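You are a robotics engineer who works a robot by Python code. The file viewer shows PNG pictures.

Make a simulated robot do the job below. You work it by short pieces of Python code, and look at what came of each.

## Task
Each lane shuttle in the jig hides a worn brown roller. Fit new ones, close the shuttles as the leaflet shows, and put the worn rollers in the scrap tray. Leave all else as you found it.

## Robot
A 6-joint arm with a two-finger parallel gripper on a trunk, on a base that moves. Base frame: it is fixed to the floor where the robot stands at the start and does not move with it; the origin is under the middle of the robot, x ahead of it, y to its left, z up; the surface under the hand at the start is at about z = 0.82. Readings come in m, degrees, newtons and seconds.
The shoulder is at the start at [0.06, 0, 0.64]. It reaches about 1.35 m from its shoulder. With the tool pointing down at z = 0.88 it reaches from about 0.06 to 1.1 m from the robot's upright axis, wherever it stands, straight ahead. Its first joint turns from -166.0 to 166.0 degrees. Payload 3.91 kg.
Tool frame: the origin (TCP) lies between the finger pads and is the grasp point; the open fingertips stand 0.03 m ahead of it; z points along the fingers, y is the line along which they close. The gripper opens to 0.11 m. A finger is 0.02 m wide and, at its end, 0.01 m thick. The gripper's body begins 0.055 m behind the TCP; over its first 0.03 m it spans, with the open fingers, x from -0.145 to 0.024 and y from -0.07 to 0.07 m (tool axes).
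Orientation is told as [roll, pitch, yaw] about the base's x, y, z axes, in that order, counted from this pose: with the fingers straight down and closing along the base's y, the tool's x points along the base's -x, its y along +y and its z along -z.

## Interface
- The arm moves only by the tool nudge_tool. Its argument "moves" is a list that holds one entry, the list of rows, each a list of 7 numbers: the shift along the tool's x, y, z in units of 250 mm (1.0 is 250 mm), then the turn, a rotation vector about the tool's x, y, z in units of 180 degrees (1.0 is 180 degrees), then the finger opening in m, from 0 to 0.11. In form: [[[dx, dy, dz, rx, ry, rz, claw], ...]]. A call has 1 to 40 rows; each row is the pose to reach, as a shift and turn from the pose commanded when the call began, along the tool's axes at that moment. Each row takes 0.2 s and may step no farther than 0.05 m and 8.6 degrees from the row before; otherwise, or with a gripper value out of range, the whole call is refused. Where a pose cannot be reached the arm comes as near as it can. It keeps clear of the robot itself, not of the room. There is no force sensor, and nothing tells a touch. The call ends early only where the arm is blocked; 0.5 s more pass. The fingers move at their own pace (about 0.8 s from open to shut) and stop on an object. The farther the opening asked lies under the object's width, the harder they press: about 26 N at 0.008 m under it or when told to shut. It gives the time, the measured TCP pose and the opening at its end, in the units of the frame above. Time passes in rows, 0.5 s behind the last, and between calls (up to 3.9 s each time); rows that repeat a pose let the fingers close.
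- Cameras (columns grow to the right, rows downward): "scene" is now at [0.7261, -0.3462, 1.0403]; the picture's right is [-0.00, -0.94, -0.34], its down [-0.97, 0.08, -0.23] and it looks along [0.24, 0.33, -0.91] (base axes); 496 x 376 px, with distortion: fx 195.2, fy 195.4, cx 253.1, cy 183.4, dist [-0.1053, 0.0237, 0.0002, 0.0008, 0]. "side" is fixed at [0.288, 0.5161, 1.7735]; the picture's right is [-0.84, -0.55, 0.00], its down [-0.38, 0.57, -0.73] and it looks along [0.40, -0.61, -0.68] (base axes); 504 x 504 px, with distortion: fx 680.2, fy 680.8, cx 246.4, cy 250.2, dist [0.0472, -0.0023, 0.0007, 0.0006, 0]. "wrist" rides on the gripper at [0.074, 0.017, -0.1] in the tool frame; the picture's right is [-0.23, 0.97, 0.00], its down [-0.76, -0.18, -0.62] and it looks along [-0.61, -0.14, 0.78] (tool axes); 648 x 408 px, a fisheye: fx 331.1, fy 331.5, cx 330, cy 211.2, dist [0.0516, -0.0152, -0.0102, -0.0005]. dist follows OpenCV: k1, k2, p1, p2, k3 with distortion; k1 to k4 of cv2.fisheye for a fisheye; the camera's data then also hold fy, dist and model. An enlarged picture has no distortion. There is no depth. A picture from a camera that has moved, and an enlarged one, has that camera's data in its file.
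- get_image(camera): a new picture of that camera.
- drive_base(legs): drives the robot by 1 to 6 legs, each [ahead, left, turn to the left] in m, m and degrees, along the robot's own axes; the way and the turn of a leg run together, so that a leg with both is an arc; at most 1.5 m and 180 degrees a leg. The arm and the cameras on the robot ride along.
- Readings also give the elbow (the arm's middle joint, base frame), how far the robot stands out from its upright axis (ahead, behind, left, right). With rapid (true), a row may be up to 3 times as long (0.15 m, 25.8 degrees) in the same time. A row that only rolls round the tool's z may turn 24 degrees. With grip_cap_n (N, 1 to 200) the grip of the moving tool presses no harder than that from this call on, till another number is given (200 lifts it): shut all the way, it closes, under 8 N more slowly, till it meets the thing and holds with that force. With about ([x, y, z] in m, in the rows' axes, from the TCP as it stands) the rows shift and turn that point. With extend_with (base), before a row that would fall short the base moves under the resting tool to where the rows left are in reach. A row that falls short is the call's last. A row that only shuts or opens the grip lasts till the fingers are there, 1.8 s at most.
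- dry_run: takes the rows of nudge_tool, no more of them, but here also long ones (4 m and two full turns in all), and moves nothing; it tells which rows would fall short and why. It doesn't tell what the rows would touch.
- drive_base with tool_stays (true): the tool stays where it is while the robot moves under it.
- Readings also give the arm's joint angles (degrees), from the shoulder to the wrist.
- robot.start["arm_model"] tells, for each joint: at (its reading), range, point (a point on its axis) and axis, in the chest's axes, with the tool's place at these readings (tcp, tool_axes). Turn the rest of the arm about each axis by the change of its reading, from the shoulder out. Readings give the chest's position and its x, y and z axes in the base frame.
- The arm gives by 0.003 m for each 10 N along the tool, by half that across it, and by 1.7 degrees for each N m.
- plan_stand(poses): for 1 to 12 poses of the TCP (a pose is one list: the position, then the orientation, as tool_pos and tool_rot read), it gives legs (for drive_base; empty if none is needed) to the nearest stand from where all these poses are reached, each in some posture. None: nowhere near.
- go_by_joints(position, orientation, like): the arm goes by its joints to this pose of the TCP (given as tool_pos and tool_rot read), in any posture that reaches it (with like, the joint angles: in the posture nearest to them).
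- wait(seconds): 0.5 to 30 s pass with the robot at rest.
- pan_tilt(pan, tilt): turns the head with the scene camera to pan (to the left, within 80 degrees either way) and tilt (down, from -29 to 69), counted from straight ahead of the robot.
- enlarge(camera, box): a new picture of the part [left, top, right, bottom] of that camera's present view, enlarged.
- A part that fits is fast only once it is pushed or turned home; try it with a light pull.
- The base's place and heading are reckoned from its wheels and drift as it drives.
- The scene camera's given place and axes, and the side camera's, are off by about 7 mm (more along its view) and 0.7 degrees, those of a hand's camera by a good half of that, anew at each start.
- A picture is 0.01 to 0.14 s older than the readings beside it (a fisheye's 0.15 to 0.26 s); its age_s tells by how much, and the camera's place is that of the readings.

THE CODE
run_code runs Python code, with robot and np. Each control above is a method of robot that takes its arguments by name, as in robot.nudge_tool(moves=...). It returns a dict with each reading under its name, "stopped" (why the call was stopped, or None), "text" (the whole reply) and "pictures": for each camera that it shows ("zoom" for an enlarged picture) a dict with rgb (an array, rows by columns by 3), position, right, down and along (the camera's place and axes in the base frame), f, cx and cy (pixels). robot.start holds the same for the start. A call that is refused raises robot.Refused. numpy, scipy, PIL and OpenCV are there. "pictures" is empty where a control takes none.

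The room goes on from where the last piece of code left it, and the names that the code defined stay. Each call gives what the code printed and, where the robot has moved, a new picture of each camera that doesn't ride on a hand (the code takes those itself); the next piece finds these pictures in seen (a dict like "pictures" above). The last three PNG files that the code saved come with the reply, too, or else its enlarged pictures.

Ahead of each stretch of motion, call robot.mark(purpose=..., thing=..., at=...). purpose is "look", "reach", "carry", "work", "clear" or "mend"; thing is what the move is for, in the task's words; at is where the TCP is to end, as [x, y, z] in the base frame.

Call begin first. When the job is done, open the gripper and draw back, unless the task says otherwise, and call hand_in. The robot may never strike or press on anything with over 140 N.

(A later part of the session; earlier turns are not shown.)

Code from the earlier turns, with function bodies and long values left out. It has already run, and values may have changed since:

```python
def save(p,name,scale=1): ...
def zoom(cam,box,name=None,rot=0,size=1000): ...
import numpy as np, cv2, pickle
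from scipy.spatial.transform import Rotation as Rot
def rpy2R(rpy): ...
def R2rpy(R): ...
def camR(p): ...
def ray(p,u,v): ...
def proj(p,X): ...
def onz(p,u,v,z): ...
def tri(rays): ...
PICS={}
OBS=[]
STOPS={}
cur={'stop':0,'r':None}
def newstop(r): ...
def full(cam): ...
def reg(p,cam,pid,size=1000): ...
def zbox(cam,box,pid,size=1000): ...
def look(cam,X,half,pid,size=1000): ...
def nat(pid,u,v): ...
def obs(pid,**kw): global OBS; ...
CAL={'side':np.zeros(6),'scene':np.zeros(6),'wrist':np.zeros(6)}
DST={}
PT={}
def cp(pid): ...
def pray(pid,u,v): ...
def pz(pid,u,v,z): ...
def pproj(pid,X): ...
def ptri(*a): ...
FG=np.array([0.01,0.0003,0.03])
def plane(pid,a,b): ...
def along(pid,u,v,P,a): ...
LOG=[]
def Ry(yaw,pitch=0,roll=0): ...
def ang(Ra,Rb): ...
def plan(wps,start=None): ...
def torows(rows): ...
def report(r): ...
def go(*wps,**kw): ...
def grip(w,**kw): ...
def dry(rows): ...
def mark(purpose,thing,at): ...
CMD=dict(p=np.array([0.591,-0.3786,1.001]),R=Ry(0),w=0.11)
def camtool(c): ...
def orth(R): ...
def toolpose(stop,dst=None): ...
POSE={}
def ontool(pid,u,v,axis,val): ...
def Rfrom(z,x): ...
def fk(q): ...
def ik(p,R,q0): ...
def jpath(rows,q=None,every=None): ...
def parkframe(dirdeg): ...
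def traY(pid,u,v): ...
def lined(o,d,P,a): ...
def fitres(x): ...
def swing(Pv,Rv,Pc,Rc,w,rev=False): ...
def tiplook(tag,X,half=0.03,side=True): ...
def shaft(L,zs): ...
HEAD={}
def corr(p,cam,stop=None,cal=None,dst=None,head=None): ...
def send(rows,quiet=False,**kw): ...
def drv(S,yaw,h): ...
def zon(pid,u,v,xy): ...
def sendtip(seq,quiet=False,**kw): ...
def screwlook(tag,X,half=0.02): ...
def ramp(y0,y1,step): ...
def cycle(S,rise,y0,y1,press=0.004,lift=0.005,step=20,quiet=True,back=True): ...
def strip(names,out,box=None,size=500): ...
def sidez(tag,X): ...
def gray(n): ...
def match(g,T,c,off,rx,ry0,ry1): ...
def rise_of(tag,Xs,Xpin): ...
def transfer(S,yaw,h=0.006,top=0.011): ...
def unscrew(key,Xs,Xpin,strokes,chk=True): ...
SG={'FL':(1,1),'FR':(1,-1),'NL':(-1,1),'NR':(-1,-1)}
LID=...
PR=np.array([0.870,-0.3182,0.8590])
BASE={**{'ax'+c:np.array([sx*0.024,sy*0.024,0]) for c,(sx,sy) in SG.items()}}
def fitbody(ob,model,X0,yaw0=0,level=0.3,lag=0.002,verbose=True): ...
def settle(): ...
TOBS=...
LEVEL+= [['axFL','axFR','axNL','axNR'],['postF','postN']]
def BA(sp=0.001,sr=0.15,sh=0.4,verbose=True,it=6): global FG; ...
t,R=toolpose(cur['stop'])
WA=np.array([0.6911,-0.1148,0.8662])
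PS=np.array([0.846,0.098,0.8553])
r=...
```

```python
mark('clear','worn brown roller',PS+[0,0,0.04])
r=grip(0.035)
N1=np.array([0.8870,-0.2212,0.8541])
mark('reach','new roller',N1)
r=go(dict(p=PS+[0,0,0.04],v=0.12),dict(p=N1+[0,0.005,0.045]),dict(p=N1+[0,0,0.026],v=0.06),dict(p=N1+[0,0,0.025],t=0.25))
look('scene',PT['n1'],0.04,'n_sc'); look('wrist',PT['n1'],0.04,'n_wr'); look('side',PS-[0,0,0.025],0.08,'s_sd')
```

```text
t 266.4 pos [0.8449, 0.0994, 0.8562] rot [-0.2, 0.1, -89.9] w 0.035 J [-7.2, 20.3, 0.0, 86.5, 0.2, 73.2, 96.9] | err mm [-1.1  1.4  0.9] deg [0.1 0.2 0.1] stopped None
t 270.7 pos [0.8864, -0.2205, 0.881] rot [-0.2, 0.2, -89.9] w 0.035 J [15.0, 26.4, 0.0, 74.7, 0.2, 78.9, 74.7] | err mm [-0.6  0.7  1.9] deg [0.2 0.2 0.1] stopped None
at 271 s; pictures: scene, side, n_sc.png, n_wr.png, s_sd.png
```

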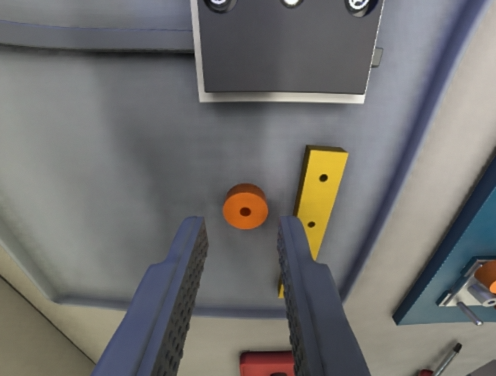

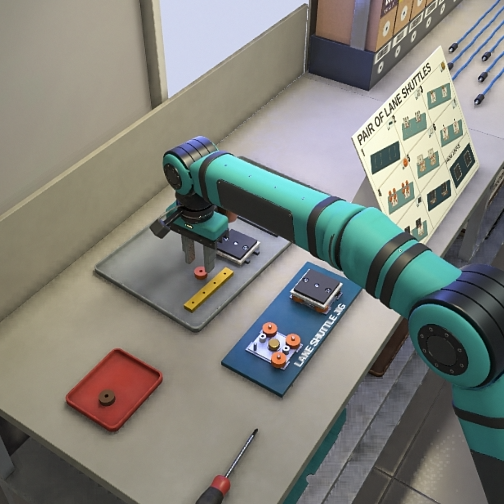

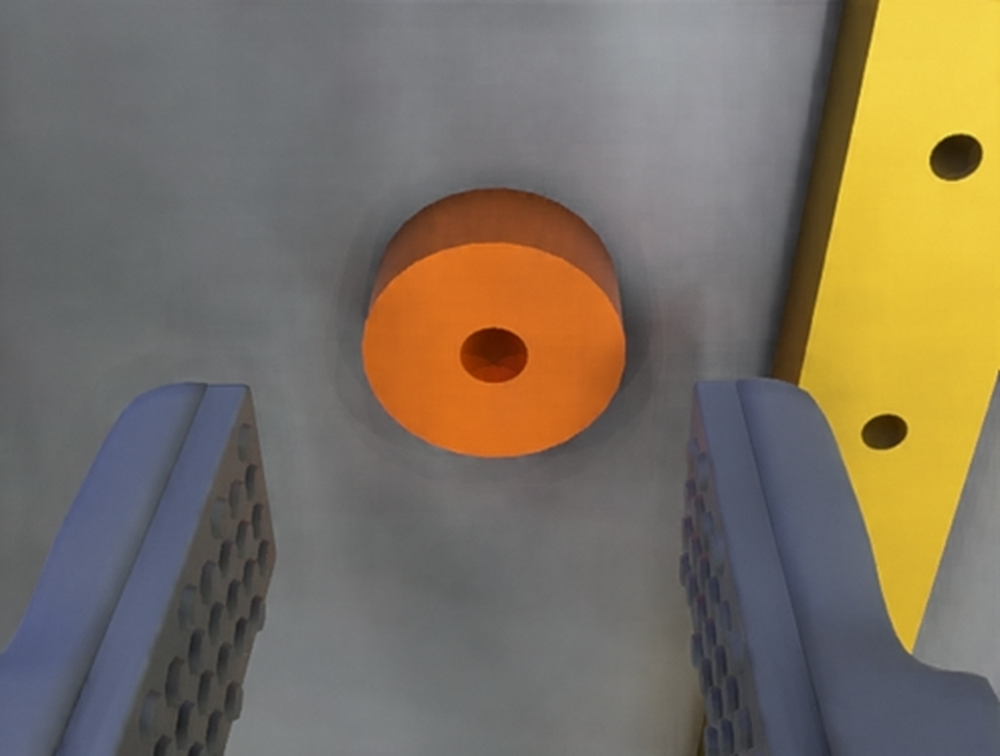

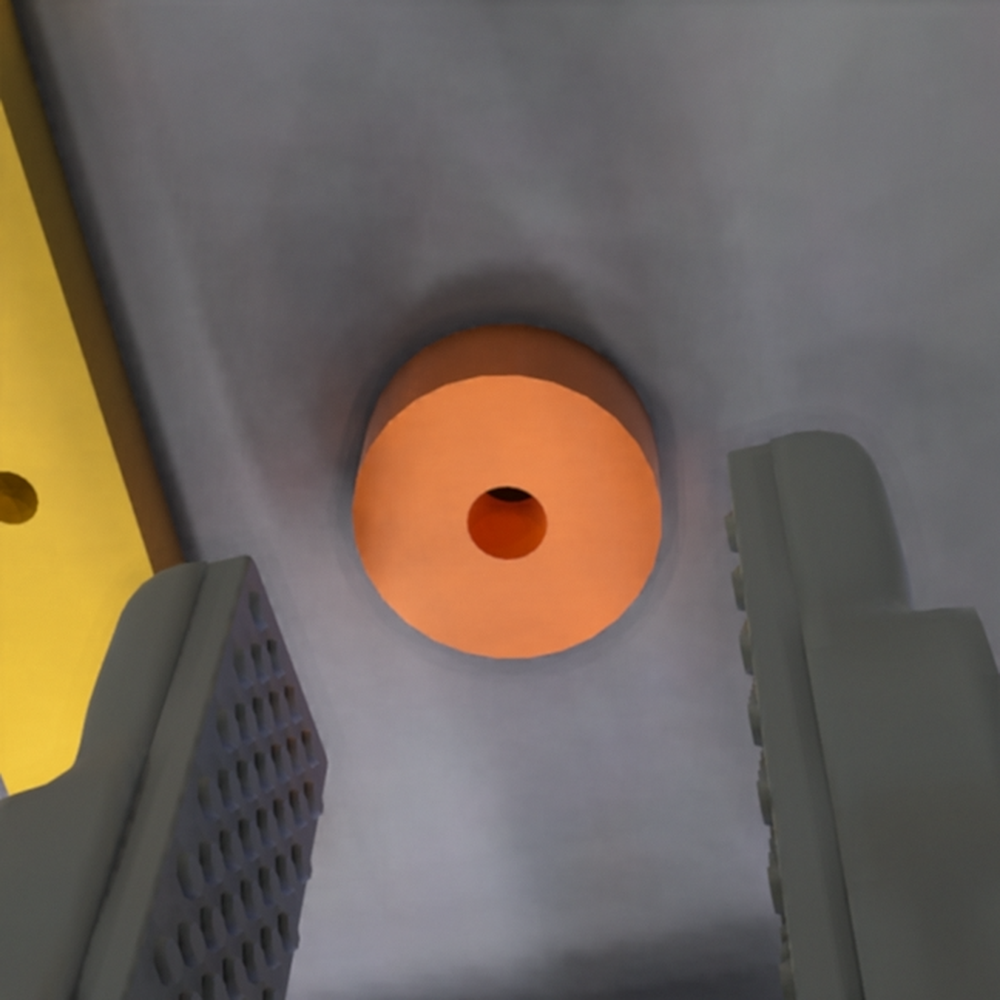

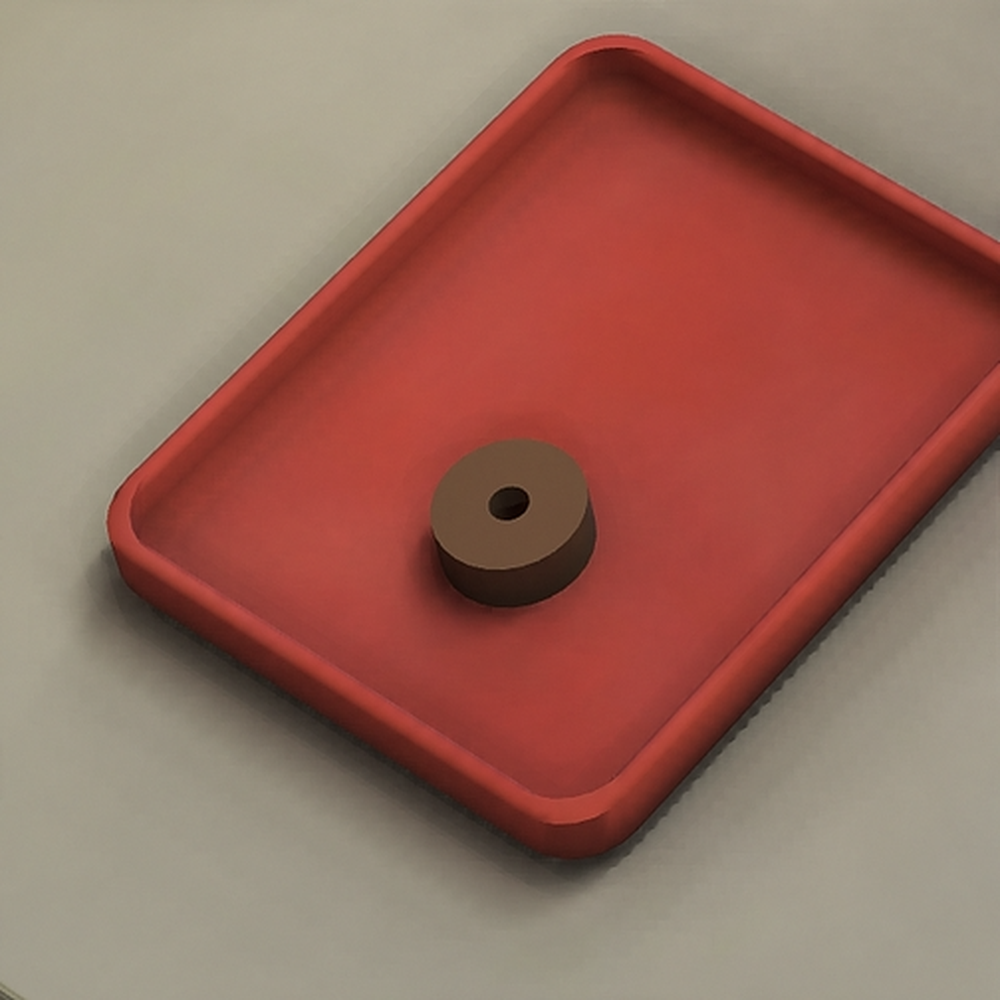

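```python
d,_,_=fitbody({'n_sc':{'c':(494,355),(-1,1):(249,385),(-1,-1):(695,381)},'n_wr':{'c':(507,522)}},{'c':np.zeros(3)},PT['n1'],lag=0.0005)
N1=CMD['p']+d+[0,0,0.022]; print(N1)
assert np.abs(d[:2]).max()<0.003 and abs(d[2]+0.047)<0.003
mark('reach','new roller',N1)
r=go(dict(p=N1+[0,0,0.012],w=0.032,v=0.06),dict(p=N1,v=0.04))
r=grip(0.02)
assert 0.022<r['width']<0.028
mark('carry','new roller onto the bare axle of the left shuttle',WA)
r=go(dict(p=N1+[0,0,0.045],v=0.1),dict(p=WA+[0.004,-0.002,0.04]),dict(p=WA+[0,0,0.0235],v=0.06),dict(p=WA+[0,0,0.023],t=0.3))
look('scene',PT['Apin']+[0.012,0.012,-0.012],0.05,'w3_sc'); look('wrist',PT['Apin']+[0.012,0.012,-0.012],0.05,'w3_wr'); look('side',PT['axFL'],0.035,'w3_sd')
```

```text
body - tcp mm [ -1.3   -0.02 -47.65] tilt [-0.  0.] yaw 2.75 head [-0.4   0.23] lag -0.07 rms 0.41 | in cmd frame [ 0.8857 -0.2212  0.8314]
[ 0.8857 -0.2212  0.8534]
t 272.2 pos [0.8834, -0.2205, 0.8552] rot [0.2, 0.1, -89.8] w 0.0322 J [15.1, 26.4, 0.0, 77.5, 0.4, 75.8, 74.6] | err mm [-2.3  0.7  1.8] deg [ 0.1 -0.2  0.2] stopped None
t 273.0 pos [0.8834, -0.2194, 0.8544] rot [0.1, -0.2, -89.7] w 0.0242 J [14.9, 26.3, 0.0, 77.5, -0.1, 75.7, 74.9] | err mm [-2.3  1.8  1. ] deg [-0.2 -0.1  0.3] stopped None
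t 276.2 pos [0.689, -0.1129, 0.8905] rot [0.1, -0.1, -89.7] w 0.0242 J [10.1, 5.4, 0.0, 102.8, -0.1, 71.5, 79.7] | err mm [-2.1  1.9  1.3] deg [-0.1 -0.1  0.3] stopped None
at 276 s; pictures: scene, side, w3_sc.png, w3_wr.png, w3_sd.png
```

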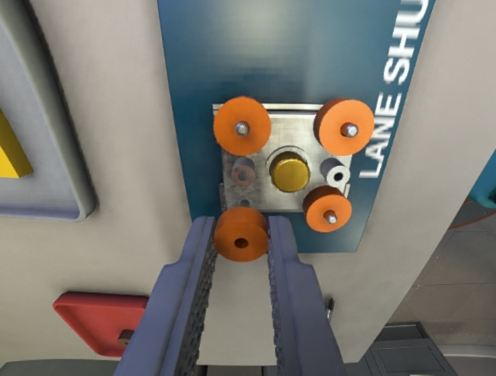

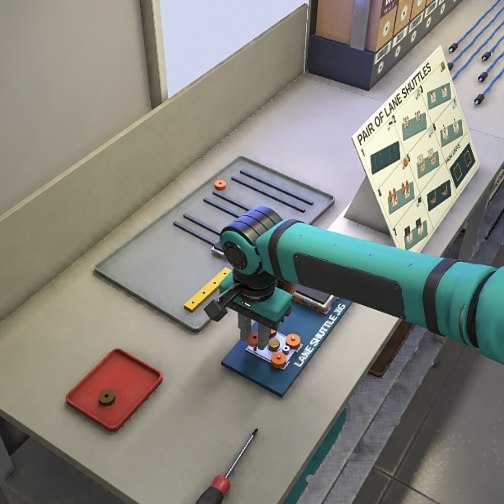

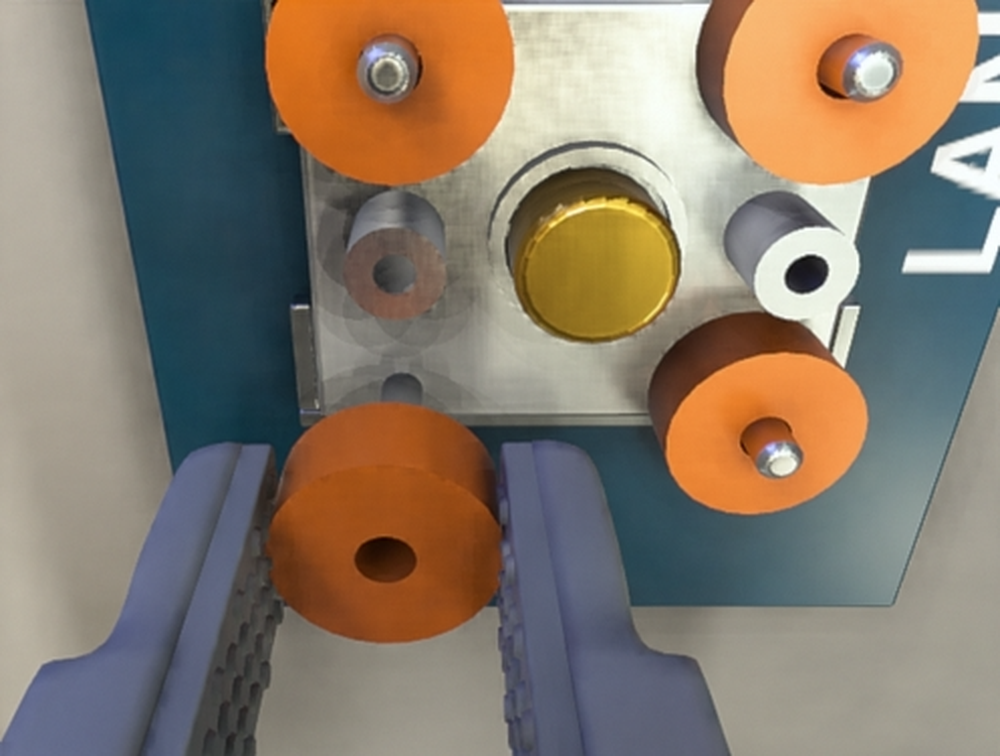

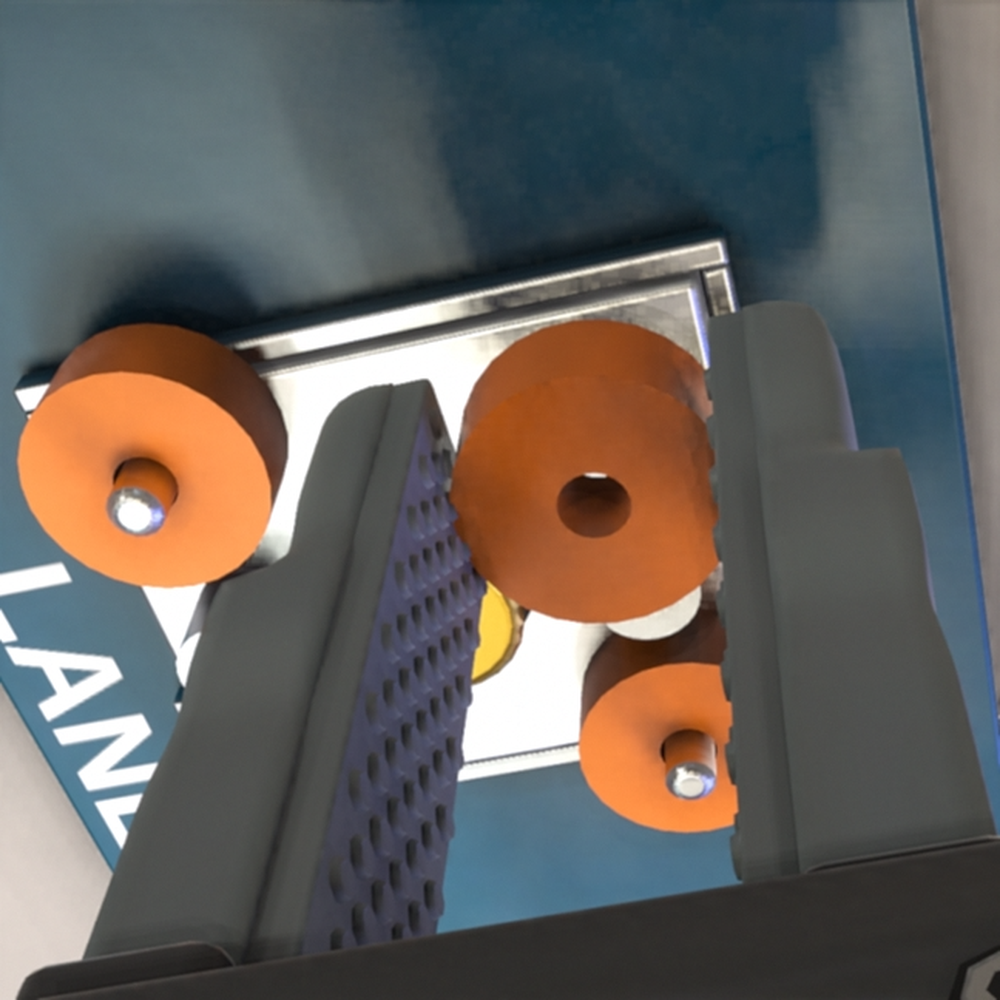

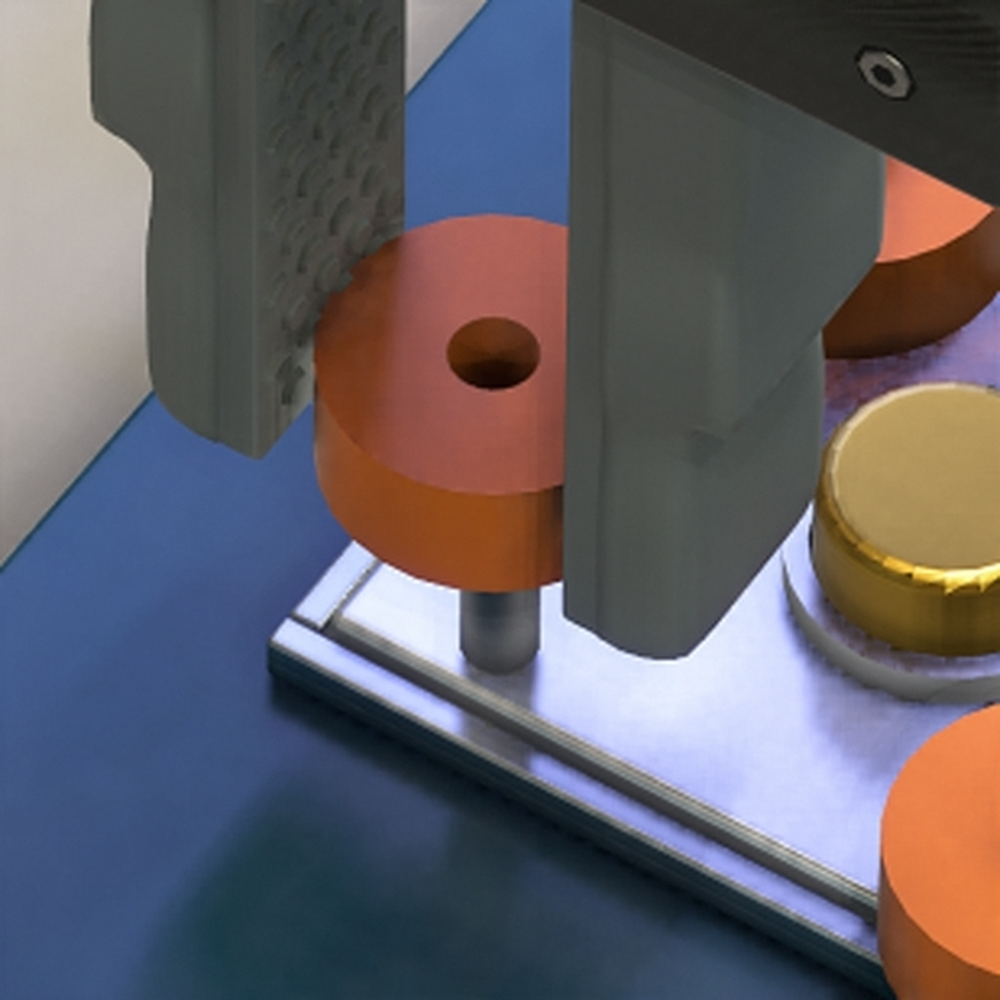

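```python
BASE.update(postF=np.array([0.024,0,-0.0049]),postN=np.array([-0.024,0,-0.0049]))
d,yw,tl=fitbody({'w3_sc':{'axFR':(387,72),'axNR':(878,71),'axNL':(783,462),'postF':(395,274),'postN':(806,273),(-1,1):(273,445),(-1,-1):(502,444)},'w3_wr':{'axNL':(131,515),'axFR':(690,783)}},BASE,[0.6657,-0.1387,0.853],lag=0.0007)
t,R=toolpose(cur['stop']); Rm=R@CMD['R'].T
X,e=ptri(('w3_sc',385,559),('w3_wr',593,506)); h=Rm.T@(X-t); print('bore',h*1000,e)
ax=d+Rot.from_euler('z',yw,degrees=True).apply(BASE['axFL']); print('axle',ax*1000,'axle-bore',(ax-h)*1000)
print('side',pz('w3_sd',493,353,PT['axFL'][2]+(h-ax)[2]),pz('w3_sd',500,645,0.8349),PT['axFL'])
```

```text
body - tcp mm [-25.05 -25.47 -37.16] tilt [0.24 0.08] yaw -0.14 head [-0.43  0.26] lag 0.47 rms 0.57 | in cmd frame [ 0.6661 -0.1403  0.852 ]
bore [ -0.078   -1.3776 -21.3015] [4.698104909195575e-05, 4.698104909188108e-05]
axle [ -0.9882  -1.5282 -37.157 ] axle-bore [ -0.9102  -0.1506 -15.8555]
side [ 0.6903 -0.1143  0.8686] [ 0.6898 -0.115   0.8349] [ 0.6898 -0.1147  0.8527]
at 276 s; pictures: none, as the robot has not moved
```

```python
P1=CMD['p']+[-0.00075,-0.00025,0]
mark('carry','new roller onto the bare axle of the left shuttle',P1-[0,0,0.0225])
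r=go(dict(p=P1-[0,0,0.002],v=0.01),dict(p=P1-[0,0,0.009],v=0.012),dict(p=P1-[0,0,0.0225],v=0.025))
look('side',PT['axFL'],0.035,'w4_sd'); look('scene',PT['Apin']+[0.012,0.012,-0.012],0.05,'w4_sc')
```

```text
t 278.4 pos [0.6892, -0.1133, 0.8703] rot [0.1, -0.2, -89.7] w 0.024 J [10.2, 5.8, 0.0, 104.5, -0.1, 69.3, 79.6] | err mm [-1.1  1.8  3.6] deg [-0.2 -0.1  0.3] stopped None
at 278 s; pictures: scene, side, w4_sd.png, w4_sc.png
```

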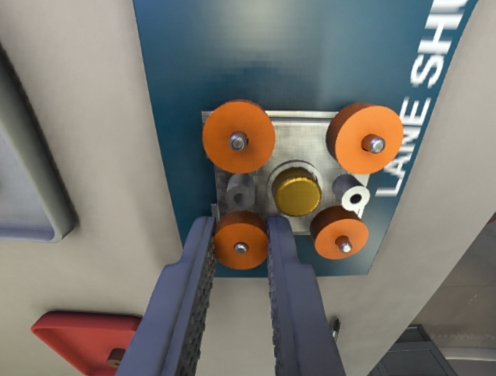

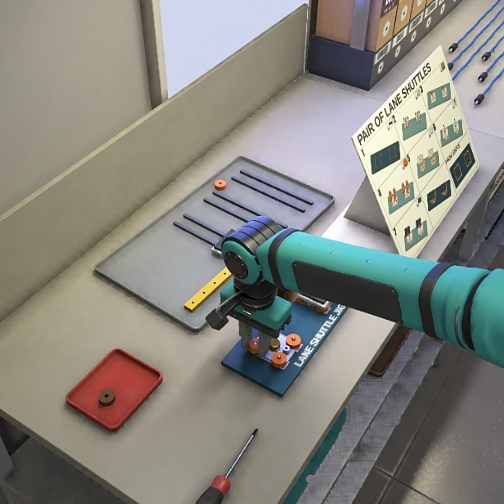

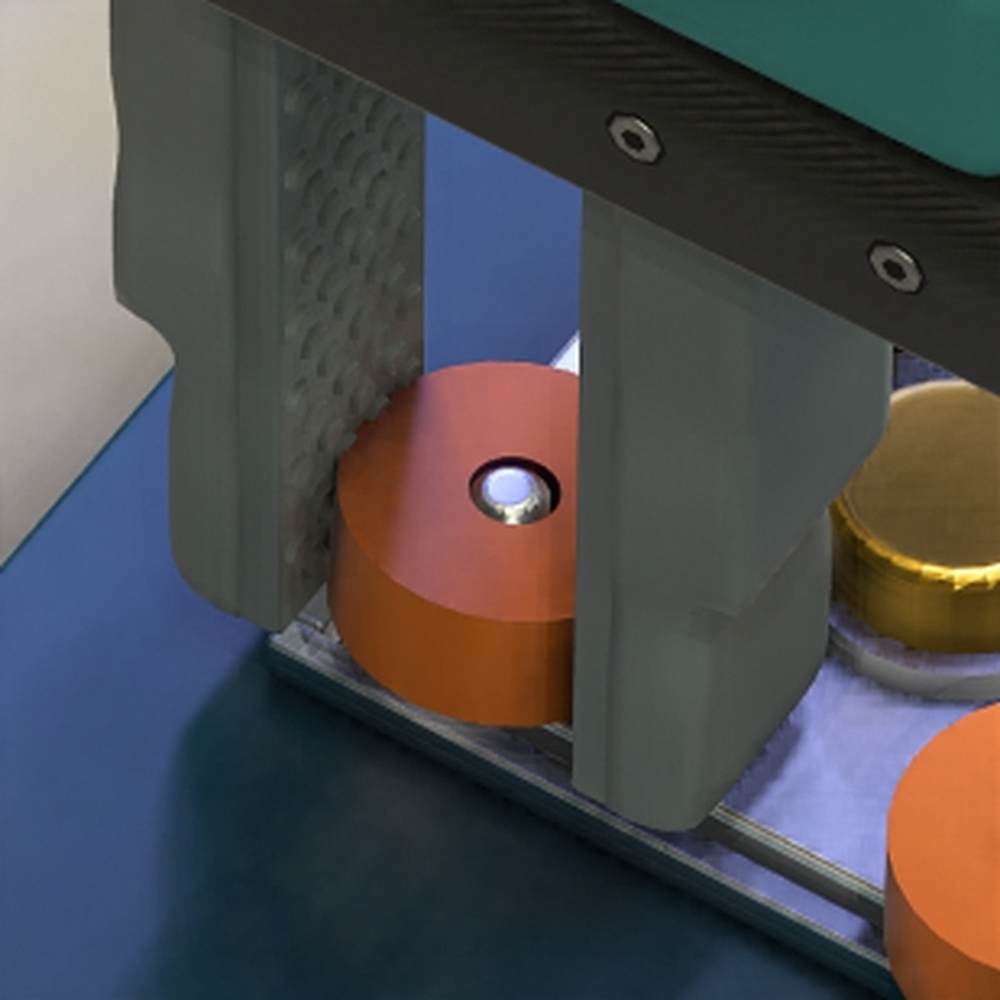

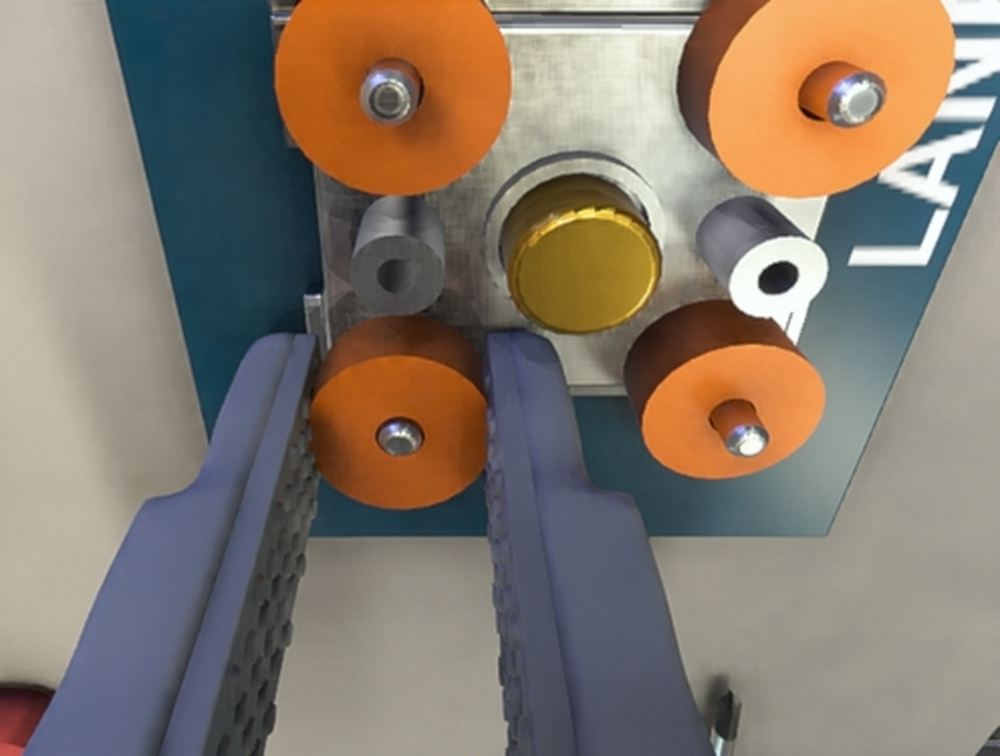

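```python
r=send([(CMD['p'],CMD['R'],0.034)]*2)
look('side',PT['axFL'],0.035,'w5_sd'); look('scene',PT['Apin']+[0.012,0.012,-0.012],0.05,'w5_sc')
```

```text
t 279.6 pos [0.6891, -0.1137, 0.868] rot [0.0, -0.1, -89.7] w 0.0335 J [10.3, 5.9, 0.0, 104.7, -0.1, 69.2, 79.5] | err mm [-1.2  1.4  1.3] deg [-0.1 -0.   0.3] stopped None
at 280 s; pictures: scene, side, w5_sd.png, w5_sc.png
```

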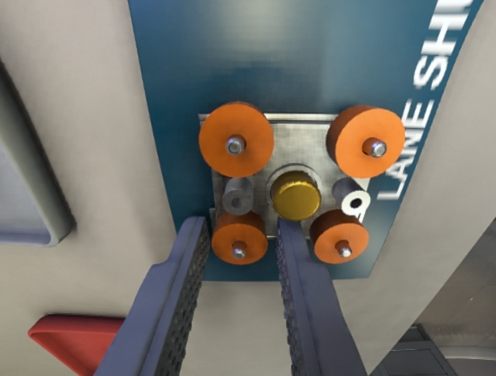

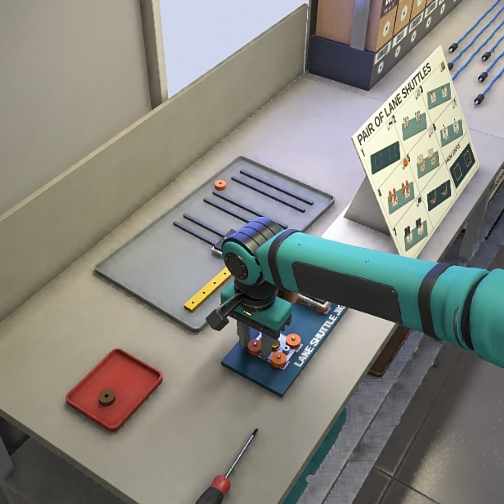

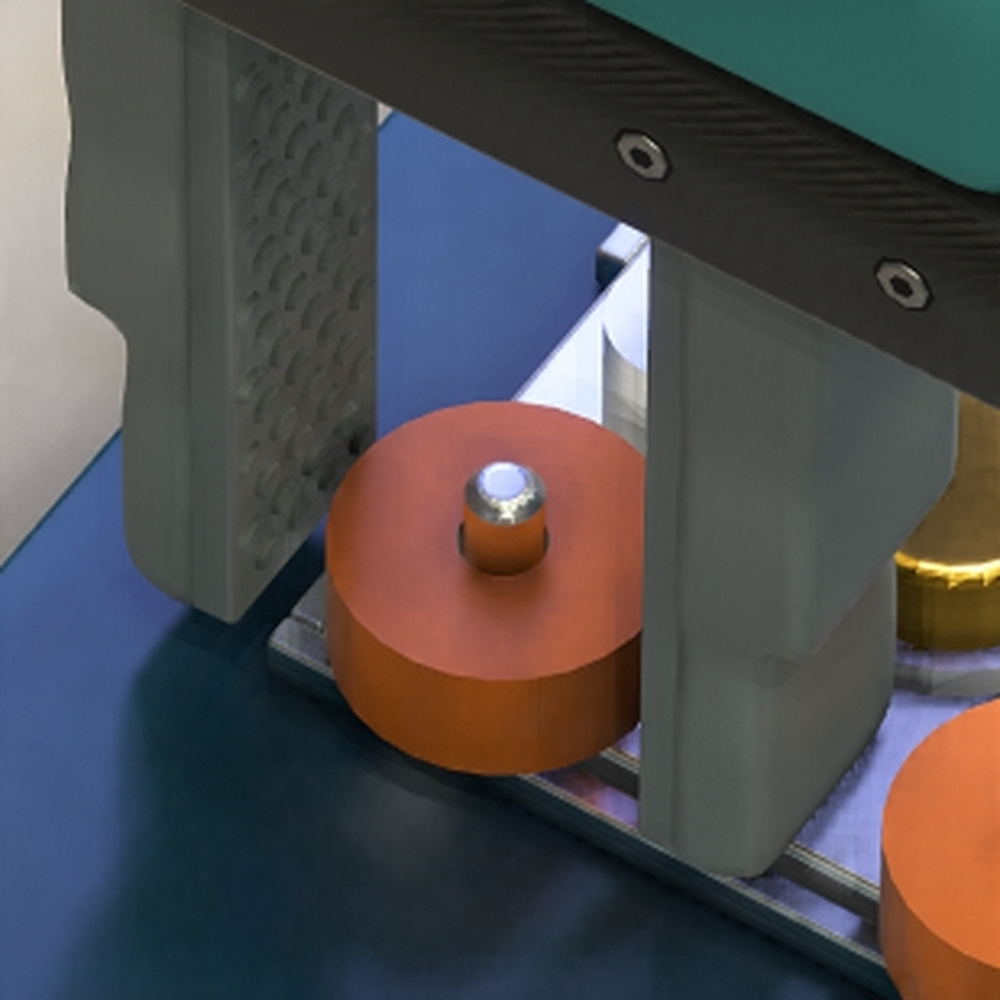

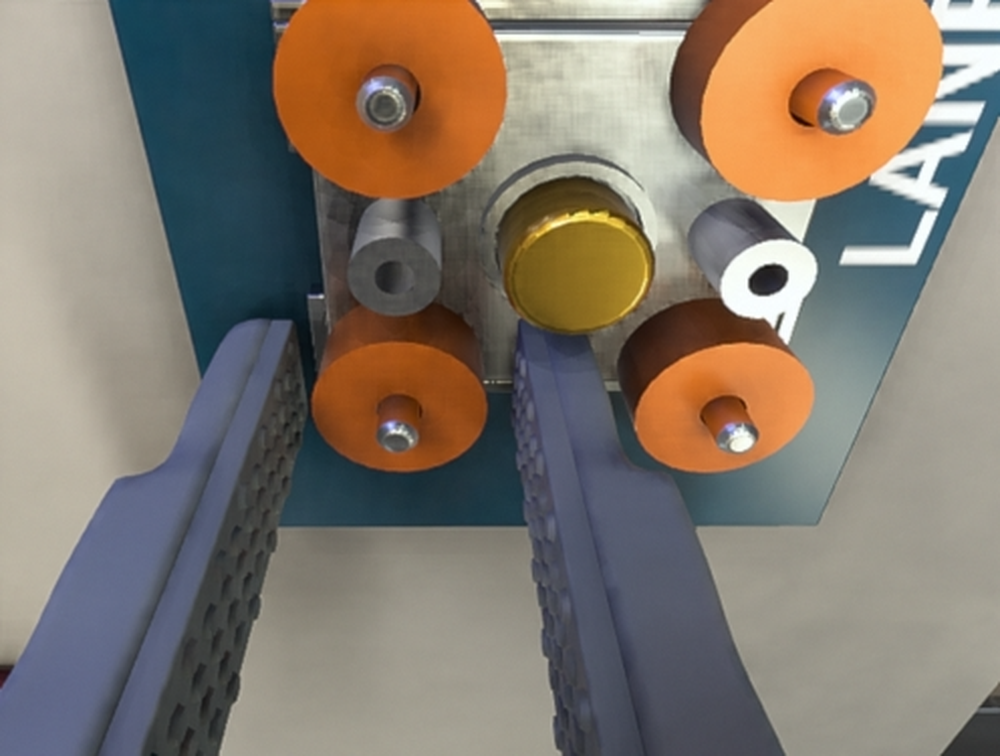

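```python
mark('clear','new roller',CMD['p']+[0,0,0.04])
p=CMD['p'].copy()
rows=plan([dict(p=p+[0,0,0.04],v=0.08),dict(p=PR+[0,0,0.055],R=Ry(-0.15),w=0.086),dict(p=PR+[0,0,0.0255],v=0.08),dict(p=PR+[0,0,0.025],t=0.25)])
send(rows[:3],quiet=True) if False else None
mark('reach','top plate of the left shuttle',PR)
r=send(rows)
LR=np.array([0.8673,-0.3182,0.8365])
look('scene',LR,0.06,'l_sc'); look('wrist',LR,0.06,'l_wr'); look('side',PT['Apin']-[0,0,0.012],0.05,'openA2_sd')
```

```text
t 284.6 pos [0.8699, -0.3173, 0.8861] rot [0.3, 0.1, -0.4] w 0.0856 J [21.5, 27.8, 0.0, 72.1, 0.2, 80.0, -21.1] | err mm [-0.1  0.9  2.1] deg [ 0.3   0.1  -0.25] stopped None
at 285 s; pictures: scene, side, l_sc.png, l_wr.png, openA2_sd.png
```

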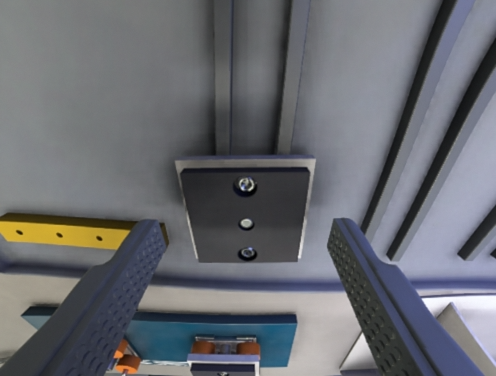

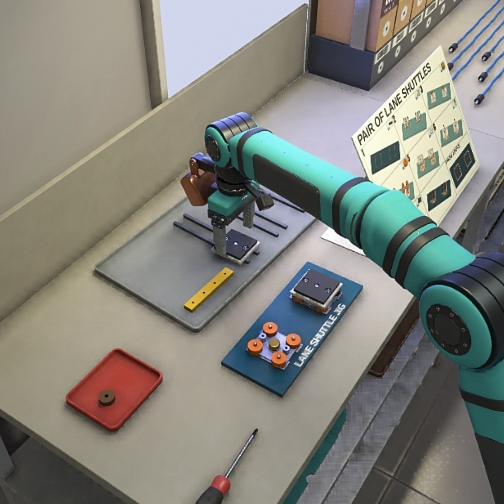

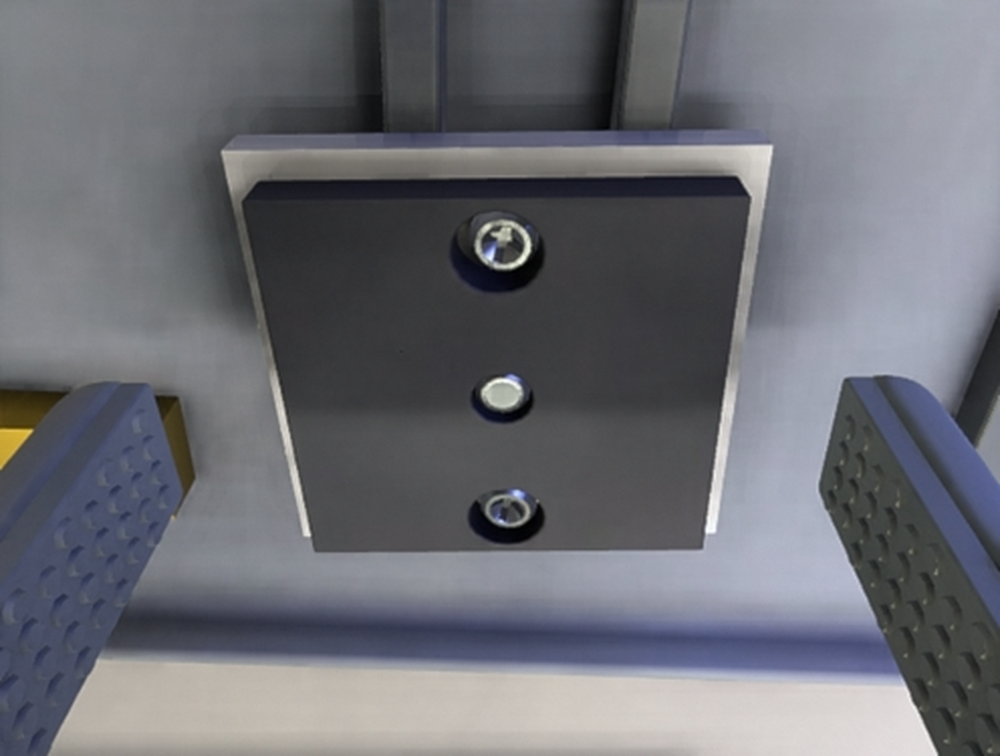

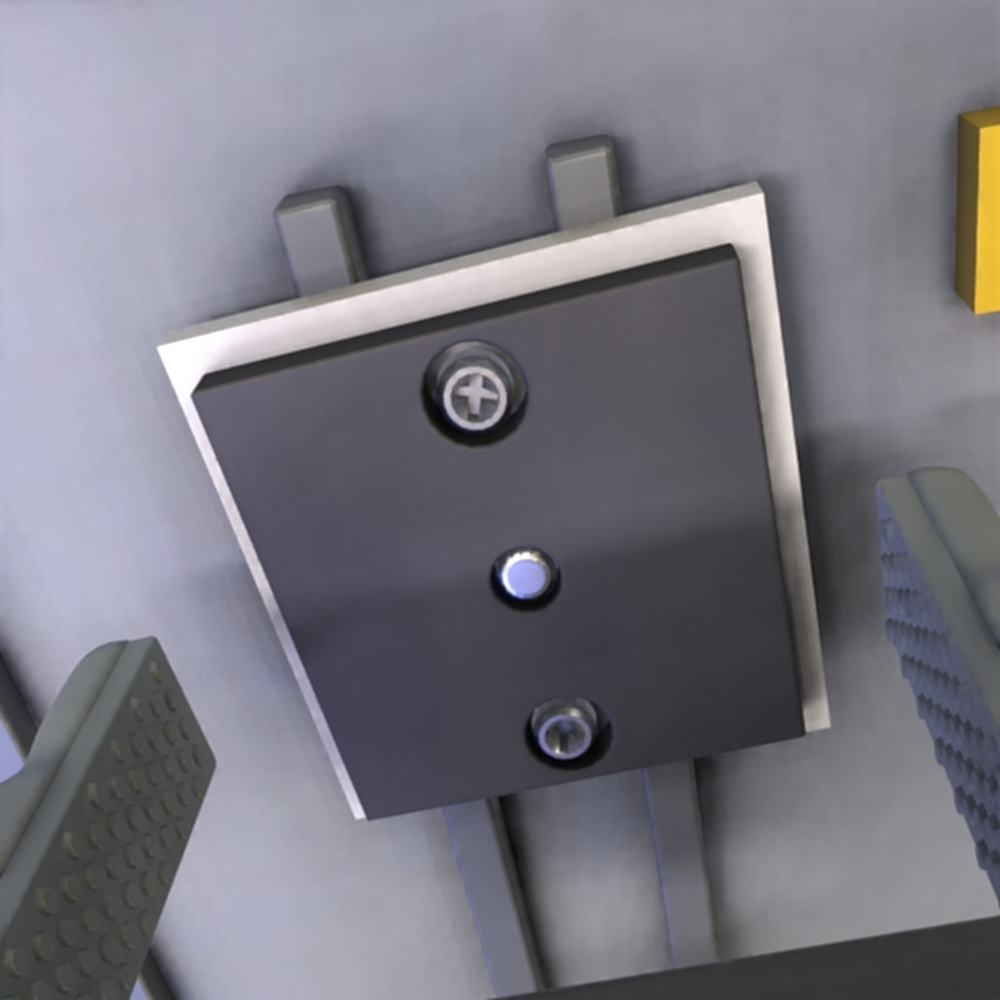

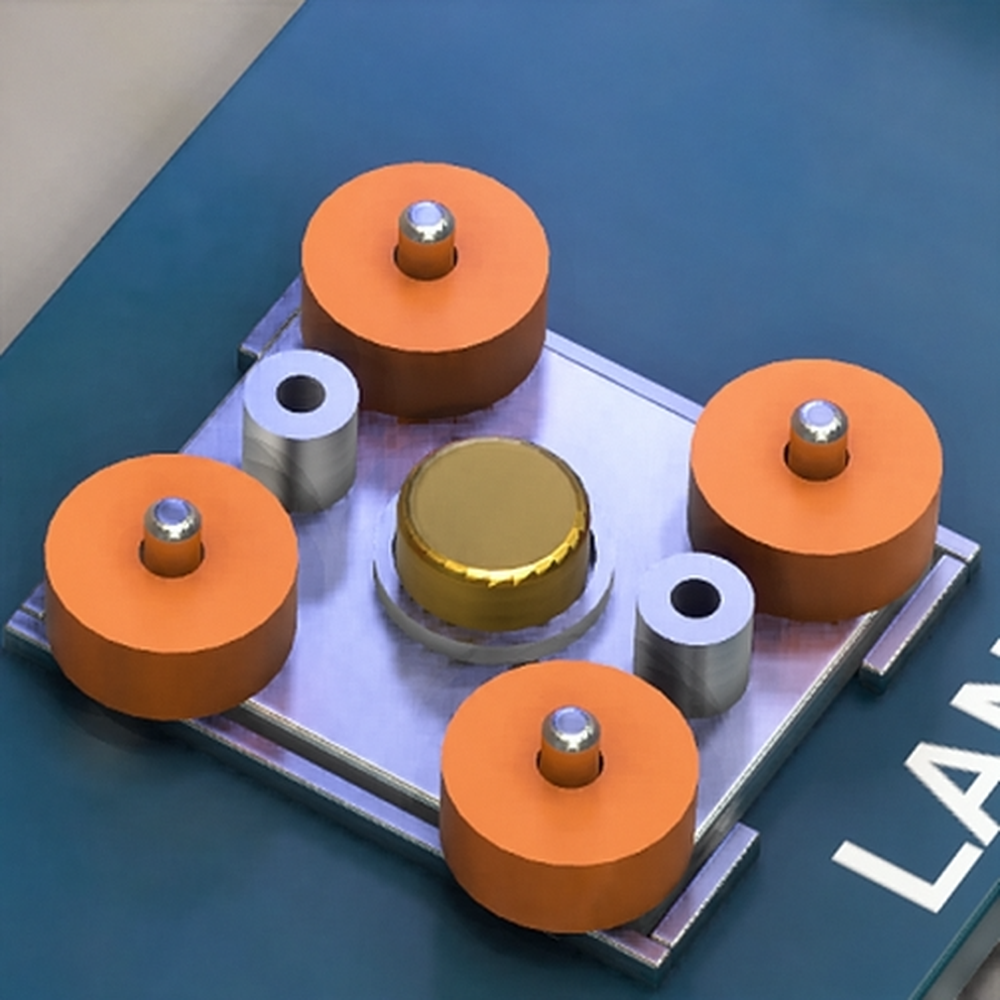

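```python
obs('openA_sd',Af_FL=(5,627),Af_NL=(660,967),Af_NR=(979,546))
obs('a3_sc',Af_FL=(311,66),Af_FR=(722,65),jig_NL=(189,517)); obs('a3_wr',Af_NR=(206,238),Af_NL=(688,118))
obs('w1_wr',Af_FL=(729,232),Af_NL=(19,383)); obs('e1_wr',Af_FL=(144,93))
obs('a3_sc',**{'a3'+k:v for k,v in {'plFL':(246,126),'plFR':(774,124),'pdFL':(267,173),'pdNL':(329,524),'pdNR':(705,523),'pin':(513,366),'plNL':(316,514),'plNR':(720,512)}.items()})
obs('a3_wr',**{'a3'+k:v for k,v in {'plNR':(159,319),'plNL':(743,175),'plFL':(807,696),'plFR':(343,783),'pdNR':(193,363),'pdNL':(718,236),'pin':(511,543)}.items()})
TOBS+=[('a3_sc',(-1,1),(130,416)),('a3_sc',(-1,-1),(882,409)),('a3_sc',(1,1),(167,531)),('a3_sc',(1,-1),(851,524))]
LEVEL+=[[a+'f_'+c for a in 'AB' for c in SG],['a3pl'+c for c in SG]+['Apl_FL']]
BA(verbose=False)
for a in 'AB': print([PT[a+'f_'+c] for c in SG],np.mean([PT[a+'f_'+c] for c in SG],0))
def fit2d(P,M):
    P=np.array(P)[:,:2]; M=np.array(M)[:,:2]; c=P.mean(0)-0; m=M.mean(0); A=P-c; B=M-m
    th=np.arctan2((B[:,0]*A[:,1]-B[:,1]*A[:,0]).sum(),(A*B).sum()); Q=np.array([[np.cos(th),-np.sin(th)],[np.sin(th),np.cos(th)]]); return c-Q@m,np.degrees(th)
M=[BASE['ax'+c] for c in SG]; zax=np.mean([PT['ax'+c][2] for c in SG])
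print('BA',fit2d([PT['ax'+c] for c in SG],M),zax)
print('old',fit2d([pz('openA_sd',*uv,zax) for uv in[(170,520),(421,219),(573,726),(816,418)]],M))
baseA=fit2d([pz('openA2_sd',*uv,zax) for uv in[(172,512),(427,214),(572,720),(819,414)]],M); print('now',baseA)
d,yw,tl=fitbody({'l_sc':{'plFL':(221,151),'plFR':(773,145),'plNL':(304,537),'plNR':(715,532),'pdFL':(243,202),'pdFR':(751,197),'pdNL':(314,551),'pdNR':(703,548),'pin':(503,392),(-1,1):(149,384),(-1,-1):(845,378)},
 'l_wr':{'plNR':(157,348),'plNL':(763,192),'plFL':(830,727),'plFR':(357,819),'pdNR':(193,393),'pdNL':(737,257),'pdFL':(805,736),'pin':(525,577)}},LID,LR,level=1,lag=0.0007)
```

```text
Traceback (most recent call last):
  File "code78", line 9, in <module>
    for a in 'AB': print([PT[a+'f_'+c] for c in SG],np.mean([PT[a+'f_'+c] for c in SG],0))
                          ~~^^^^^^^^^^
KeyError: 'Af_FR'
at 285 s; pictures: none, as the robot has not moved
```

```python
obs('a_sc',Af_FR=(779,95)); obs('a_wr',Af_NR=(158,318),Af_NL=(693,202))
BA(verbose=False)
for a in 'AB': print([PT[a+'f_'+c] for c in SG],np.mean([PT[a+'f_'+c] for c in SG],0))
def fit2d(P,M):
    P=np.array(P)[:,:2]; M=np.array(M)[:,:2]; c=P.mean(0)-0; m=M.mean(0); A=P-c; B=M-m
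    th=np.arctan2((B[:,0]*A[:,1]-B[:,1]*A[:,0]).sum(),(A*B).sum()); Q=np.array([[np.cos(th),-np.sin(th)],[np.sin(th),np.cos(th)]]); return c-Q@m,np.degrees(th)
M=[BASE['ax'+c] for c in SG]; zax=np.mean([PT['ax'+c][2] for c in SG])
print('BA',fit2d([PT['ax'+c] for c in SG],M),zax)
print('old',fit2d([pz('openA_sd',*uv,zax) for uv in[(170,520),(421,219),(573,726),(816,418)]],M))
baseA=fit2d([pz('openA2_sd',*uv,zax) for uv in[(172,512),(427,214),(572,720),(819,414)]],M); print('now',baseA)
print('lid then',fit2d([PT['a3pl'+c] for c in SG],M))
d,yw,tl=fitbody({'l_sc':{'plFL':(221,151),'plFR':(773,145),'plNL':(304,537),'plNR':(715,532),'pdFL':(243,202),'pdFR':(751,197),'pdNL':(314,551),'pdNR':(703,548),'pin':(503,392),(-1,1):(149,384),(-1,-1):(845,378)},
 'l_wr':{'plNR':(157,348),'plNL':(763,192),'plFL':(830,727),'plFR':(357,819),'pdNR':(193,393),'pdNL':(737,257),'pdFL':(805,736),'pin':(525,577)}},LID,LR,level=1,lag=0.0007)
```

```text
[array([ 0.7045, -0.1067,  0.834 ]), array([ 0.7045, -0.1717,  0.8339]), array([ 0.6257, -0.1066,  0.8341]), array([ 0.6257, -0.1712,  0.8339])] [ 0.6651 -0.139   0.834 ]
[array([ 0.7041, -0.2569,  0.834 ]), array([ 0.7039, -0.3219,  0.8339]), array([ 0.6254, -0.2566,  0.834 ]), array([ 0.6253, -0.3216,  0.8338])] [ 0.6647 -0.2892  0.8339]
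BA (array([ 0.6654, -0.1382]), np.float64(-0.05262180044946415)) 0.853305236980959
old (array([ 0.6654, -0.1384]), np.float64(-0.15684276816165918))
now (array([ 0.6656, -0.1391]), np.float64(-0.6707346076449352))
lid then (array([ 0.6653, -0.1385]), np.float64(0.020940005852420597))
  resid l_sc (-1, 1) [ 4.3 -0.7]
  resid l_sc (-1, -1) [7.7 1.4]
body - tcp mm [ -1.87   0.65 -48.35] tilt [-0.14 -0.37] yaw 0.17 head [ 0.11 -0.44] lag -0.57 rms 0.83 | in cmd frame [ 0.8681 -0.3175  0.8356]
at 285 s; pictures: none, as the robot has not moved
```

```python
PG=np.array([0.8684,-0.3176,0.8602])
mark('reach','top plate of the left shuttle',PG)
r=go(dict(p=PG+[0,0,0.012],R=Ry(0.15),w=0.083,v=0.06),dict(p=PG,v=0.04))
r=grip(0.065); assert 0.069<r['width']<0.073
PA2=POSE['lidA']+[0.0003,-0.0006,0]
mark('carry','top plate onto the left shuttle',PA2)
r=go(dict(p=PG+[0,0,0.015],v=0.05),dict(p=PG+[-0.008,0.006,0.058],v=0.12),dict(p=PA2+[0,0,0.05],R=Ry(-0.55),v=0.17),dict(p=PA2+[0,0,0.0135],v=0.06),dict(p=PA2+[0,0,0.013],t=0.3))
look('side',PT['Apin'],0.06,'a6_sd'); look('scene',PT['Apin'],0.06,'a6_sc'); look('wrist',PT['Apin'],0.06,'a6_wr')
```

```text
t 285.9 pos [0.8676, -0.3177, 0.8607] rot [0.3, 0.3, 0.1] w 0.0827 J [21.5, 27.9, 0.0, 74.3, 0.2, 77.8, -21.7] | err mm [-0.8 -0.1  0.5] deg [ 0.3   0.3  -0.05] stopped None
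t 286.7 pos [0.8675, -0.3173, 0.8605] rot [-0.1, 0.3, 0.3] w 0.0711 J [21.4, 27.8, 0.0, 74.4, -0.2, 77.7, -21.5] | err mm [-0.9  0.3  0.3] deg [-0.1   0.3   0.15] stopped None
t 290.3 pos [0.6665, -0.1374, 0.8926] rot [-0.2, 0.2, -0.3] w 0.0711 J [12.8, 3.7, 0.0, 104.5, -0.2, 71.8, -12.4] | err mm [-1.   1.7  1.2] deg [-0.2   0.2   0.25] stopped None
at 290 s; pictures: scene, side, a6_sd.png, a6_sc.png, a6_wr.png
```

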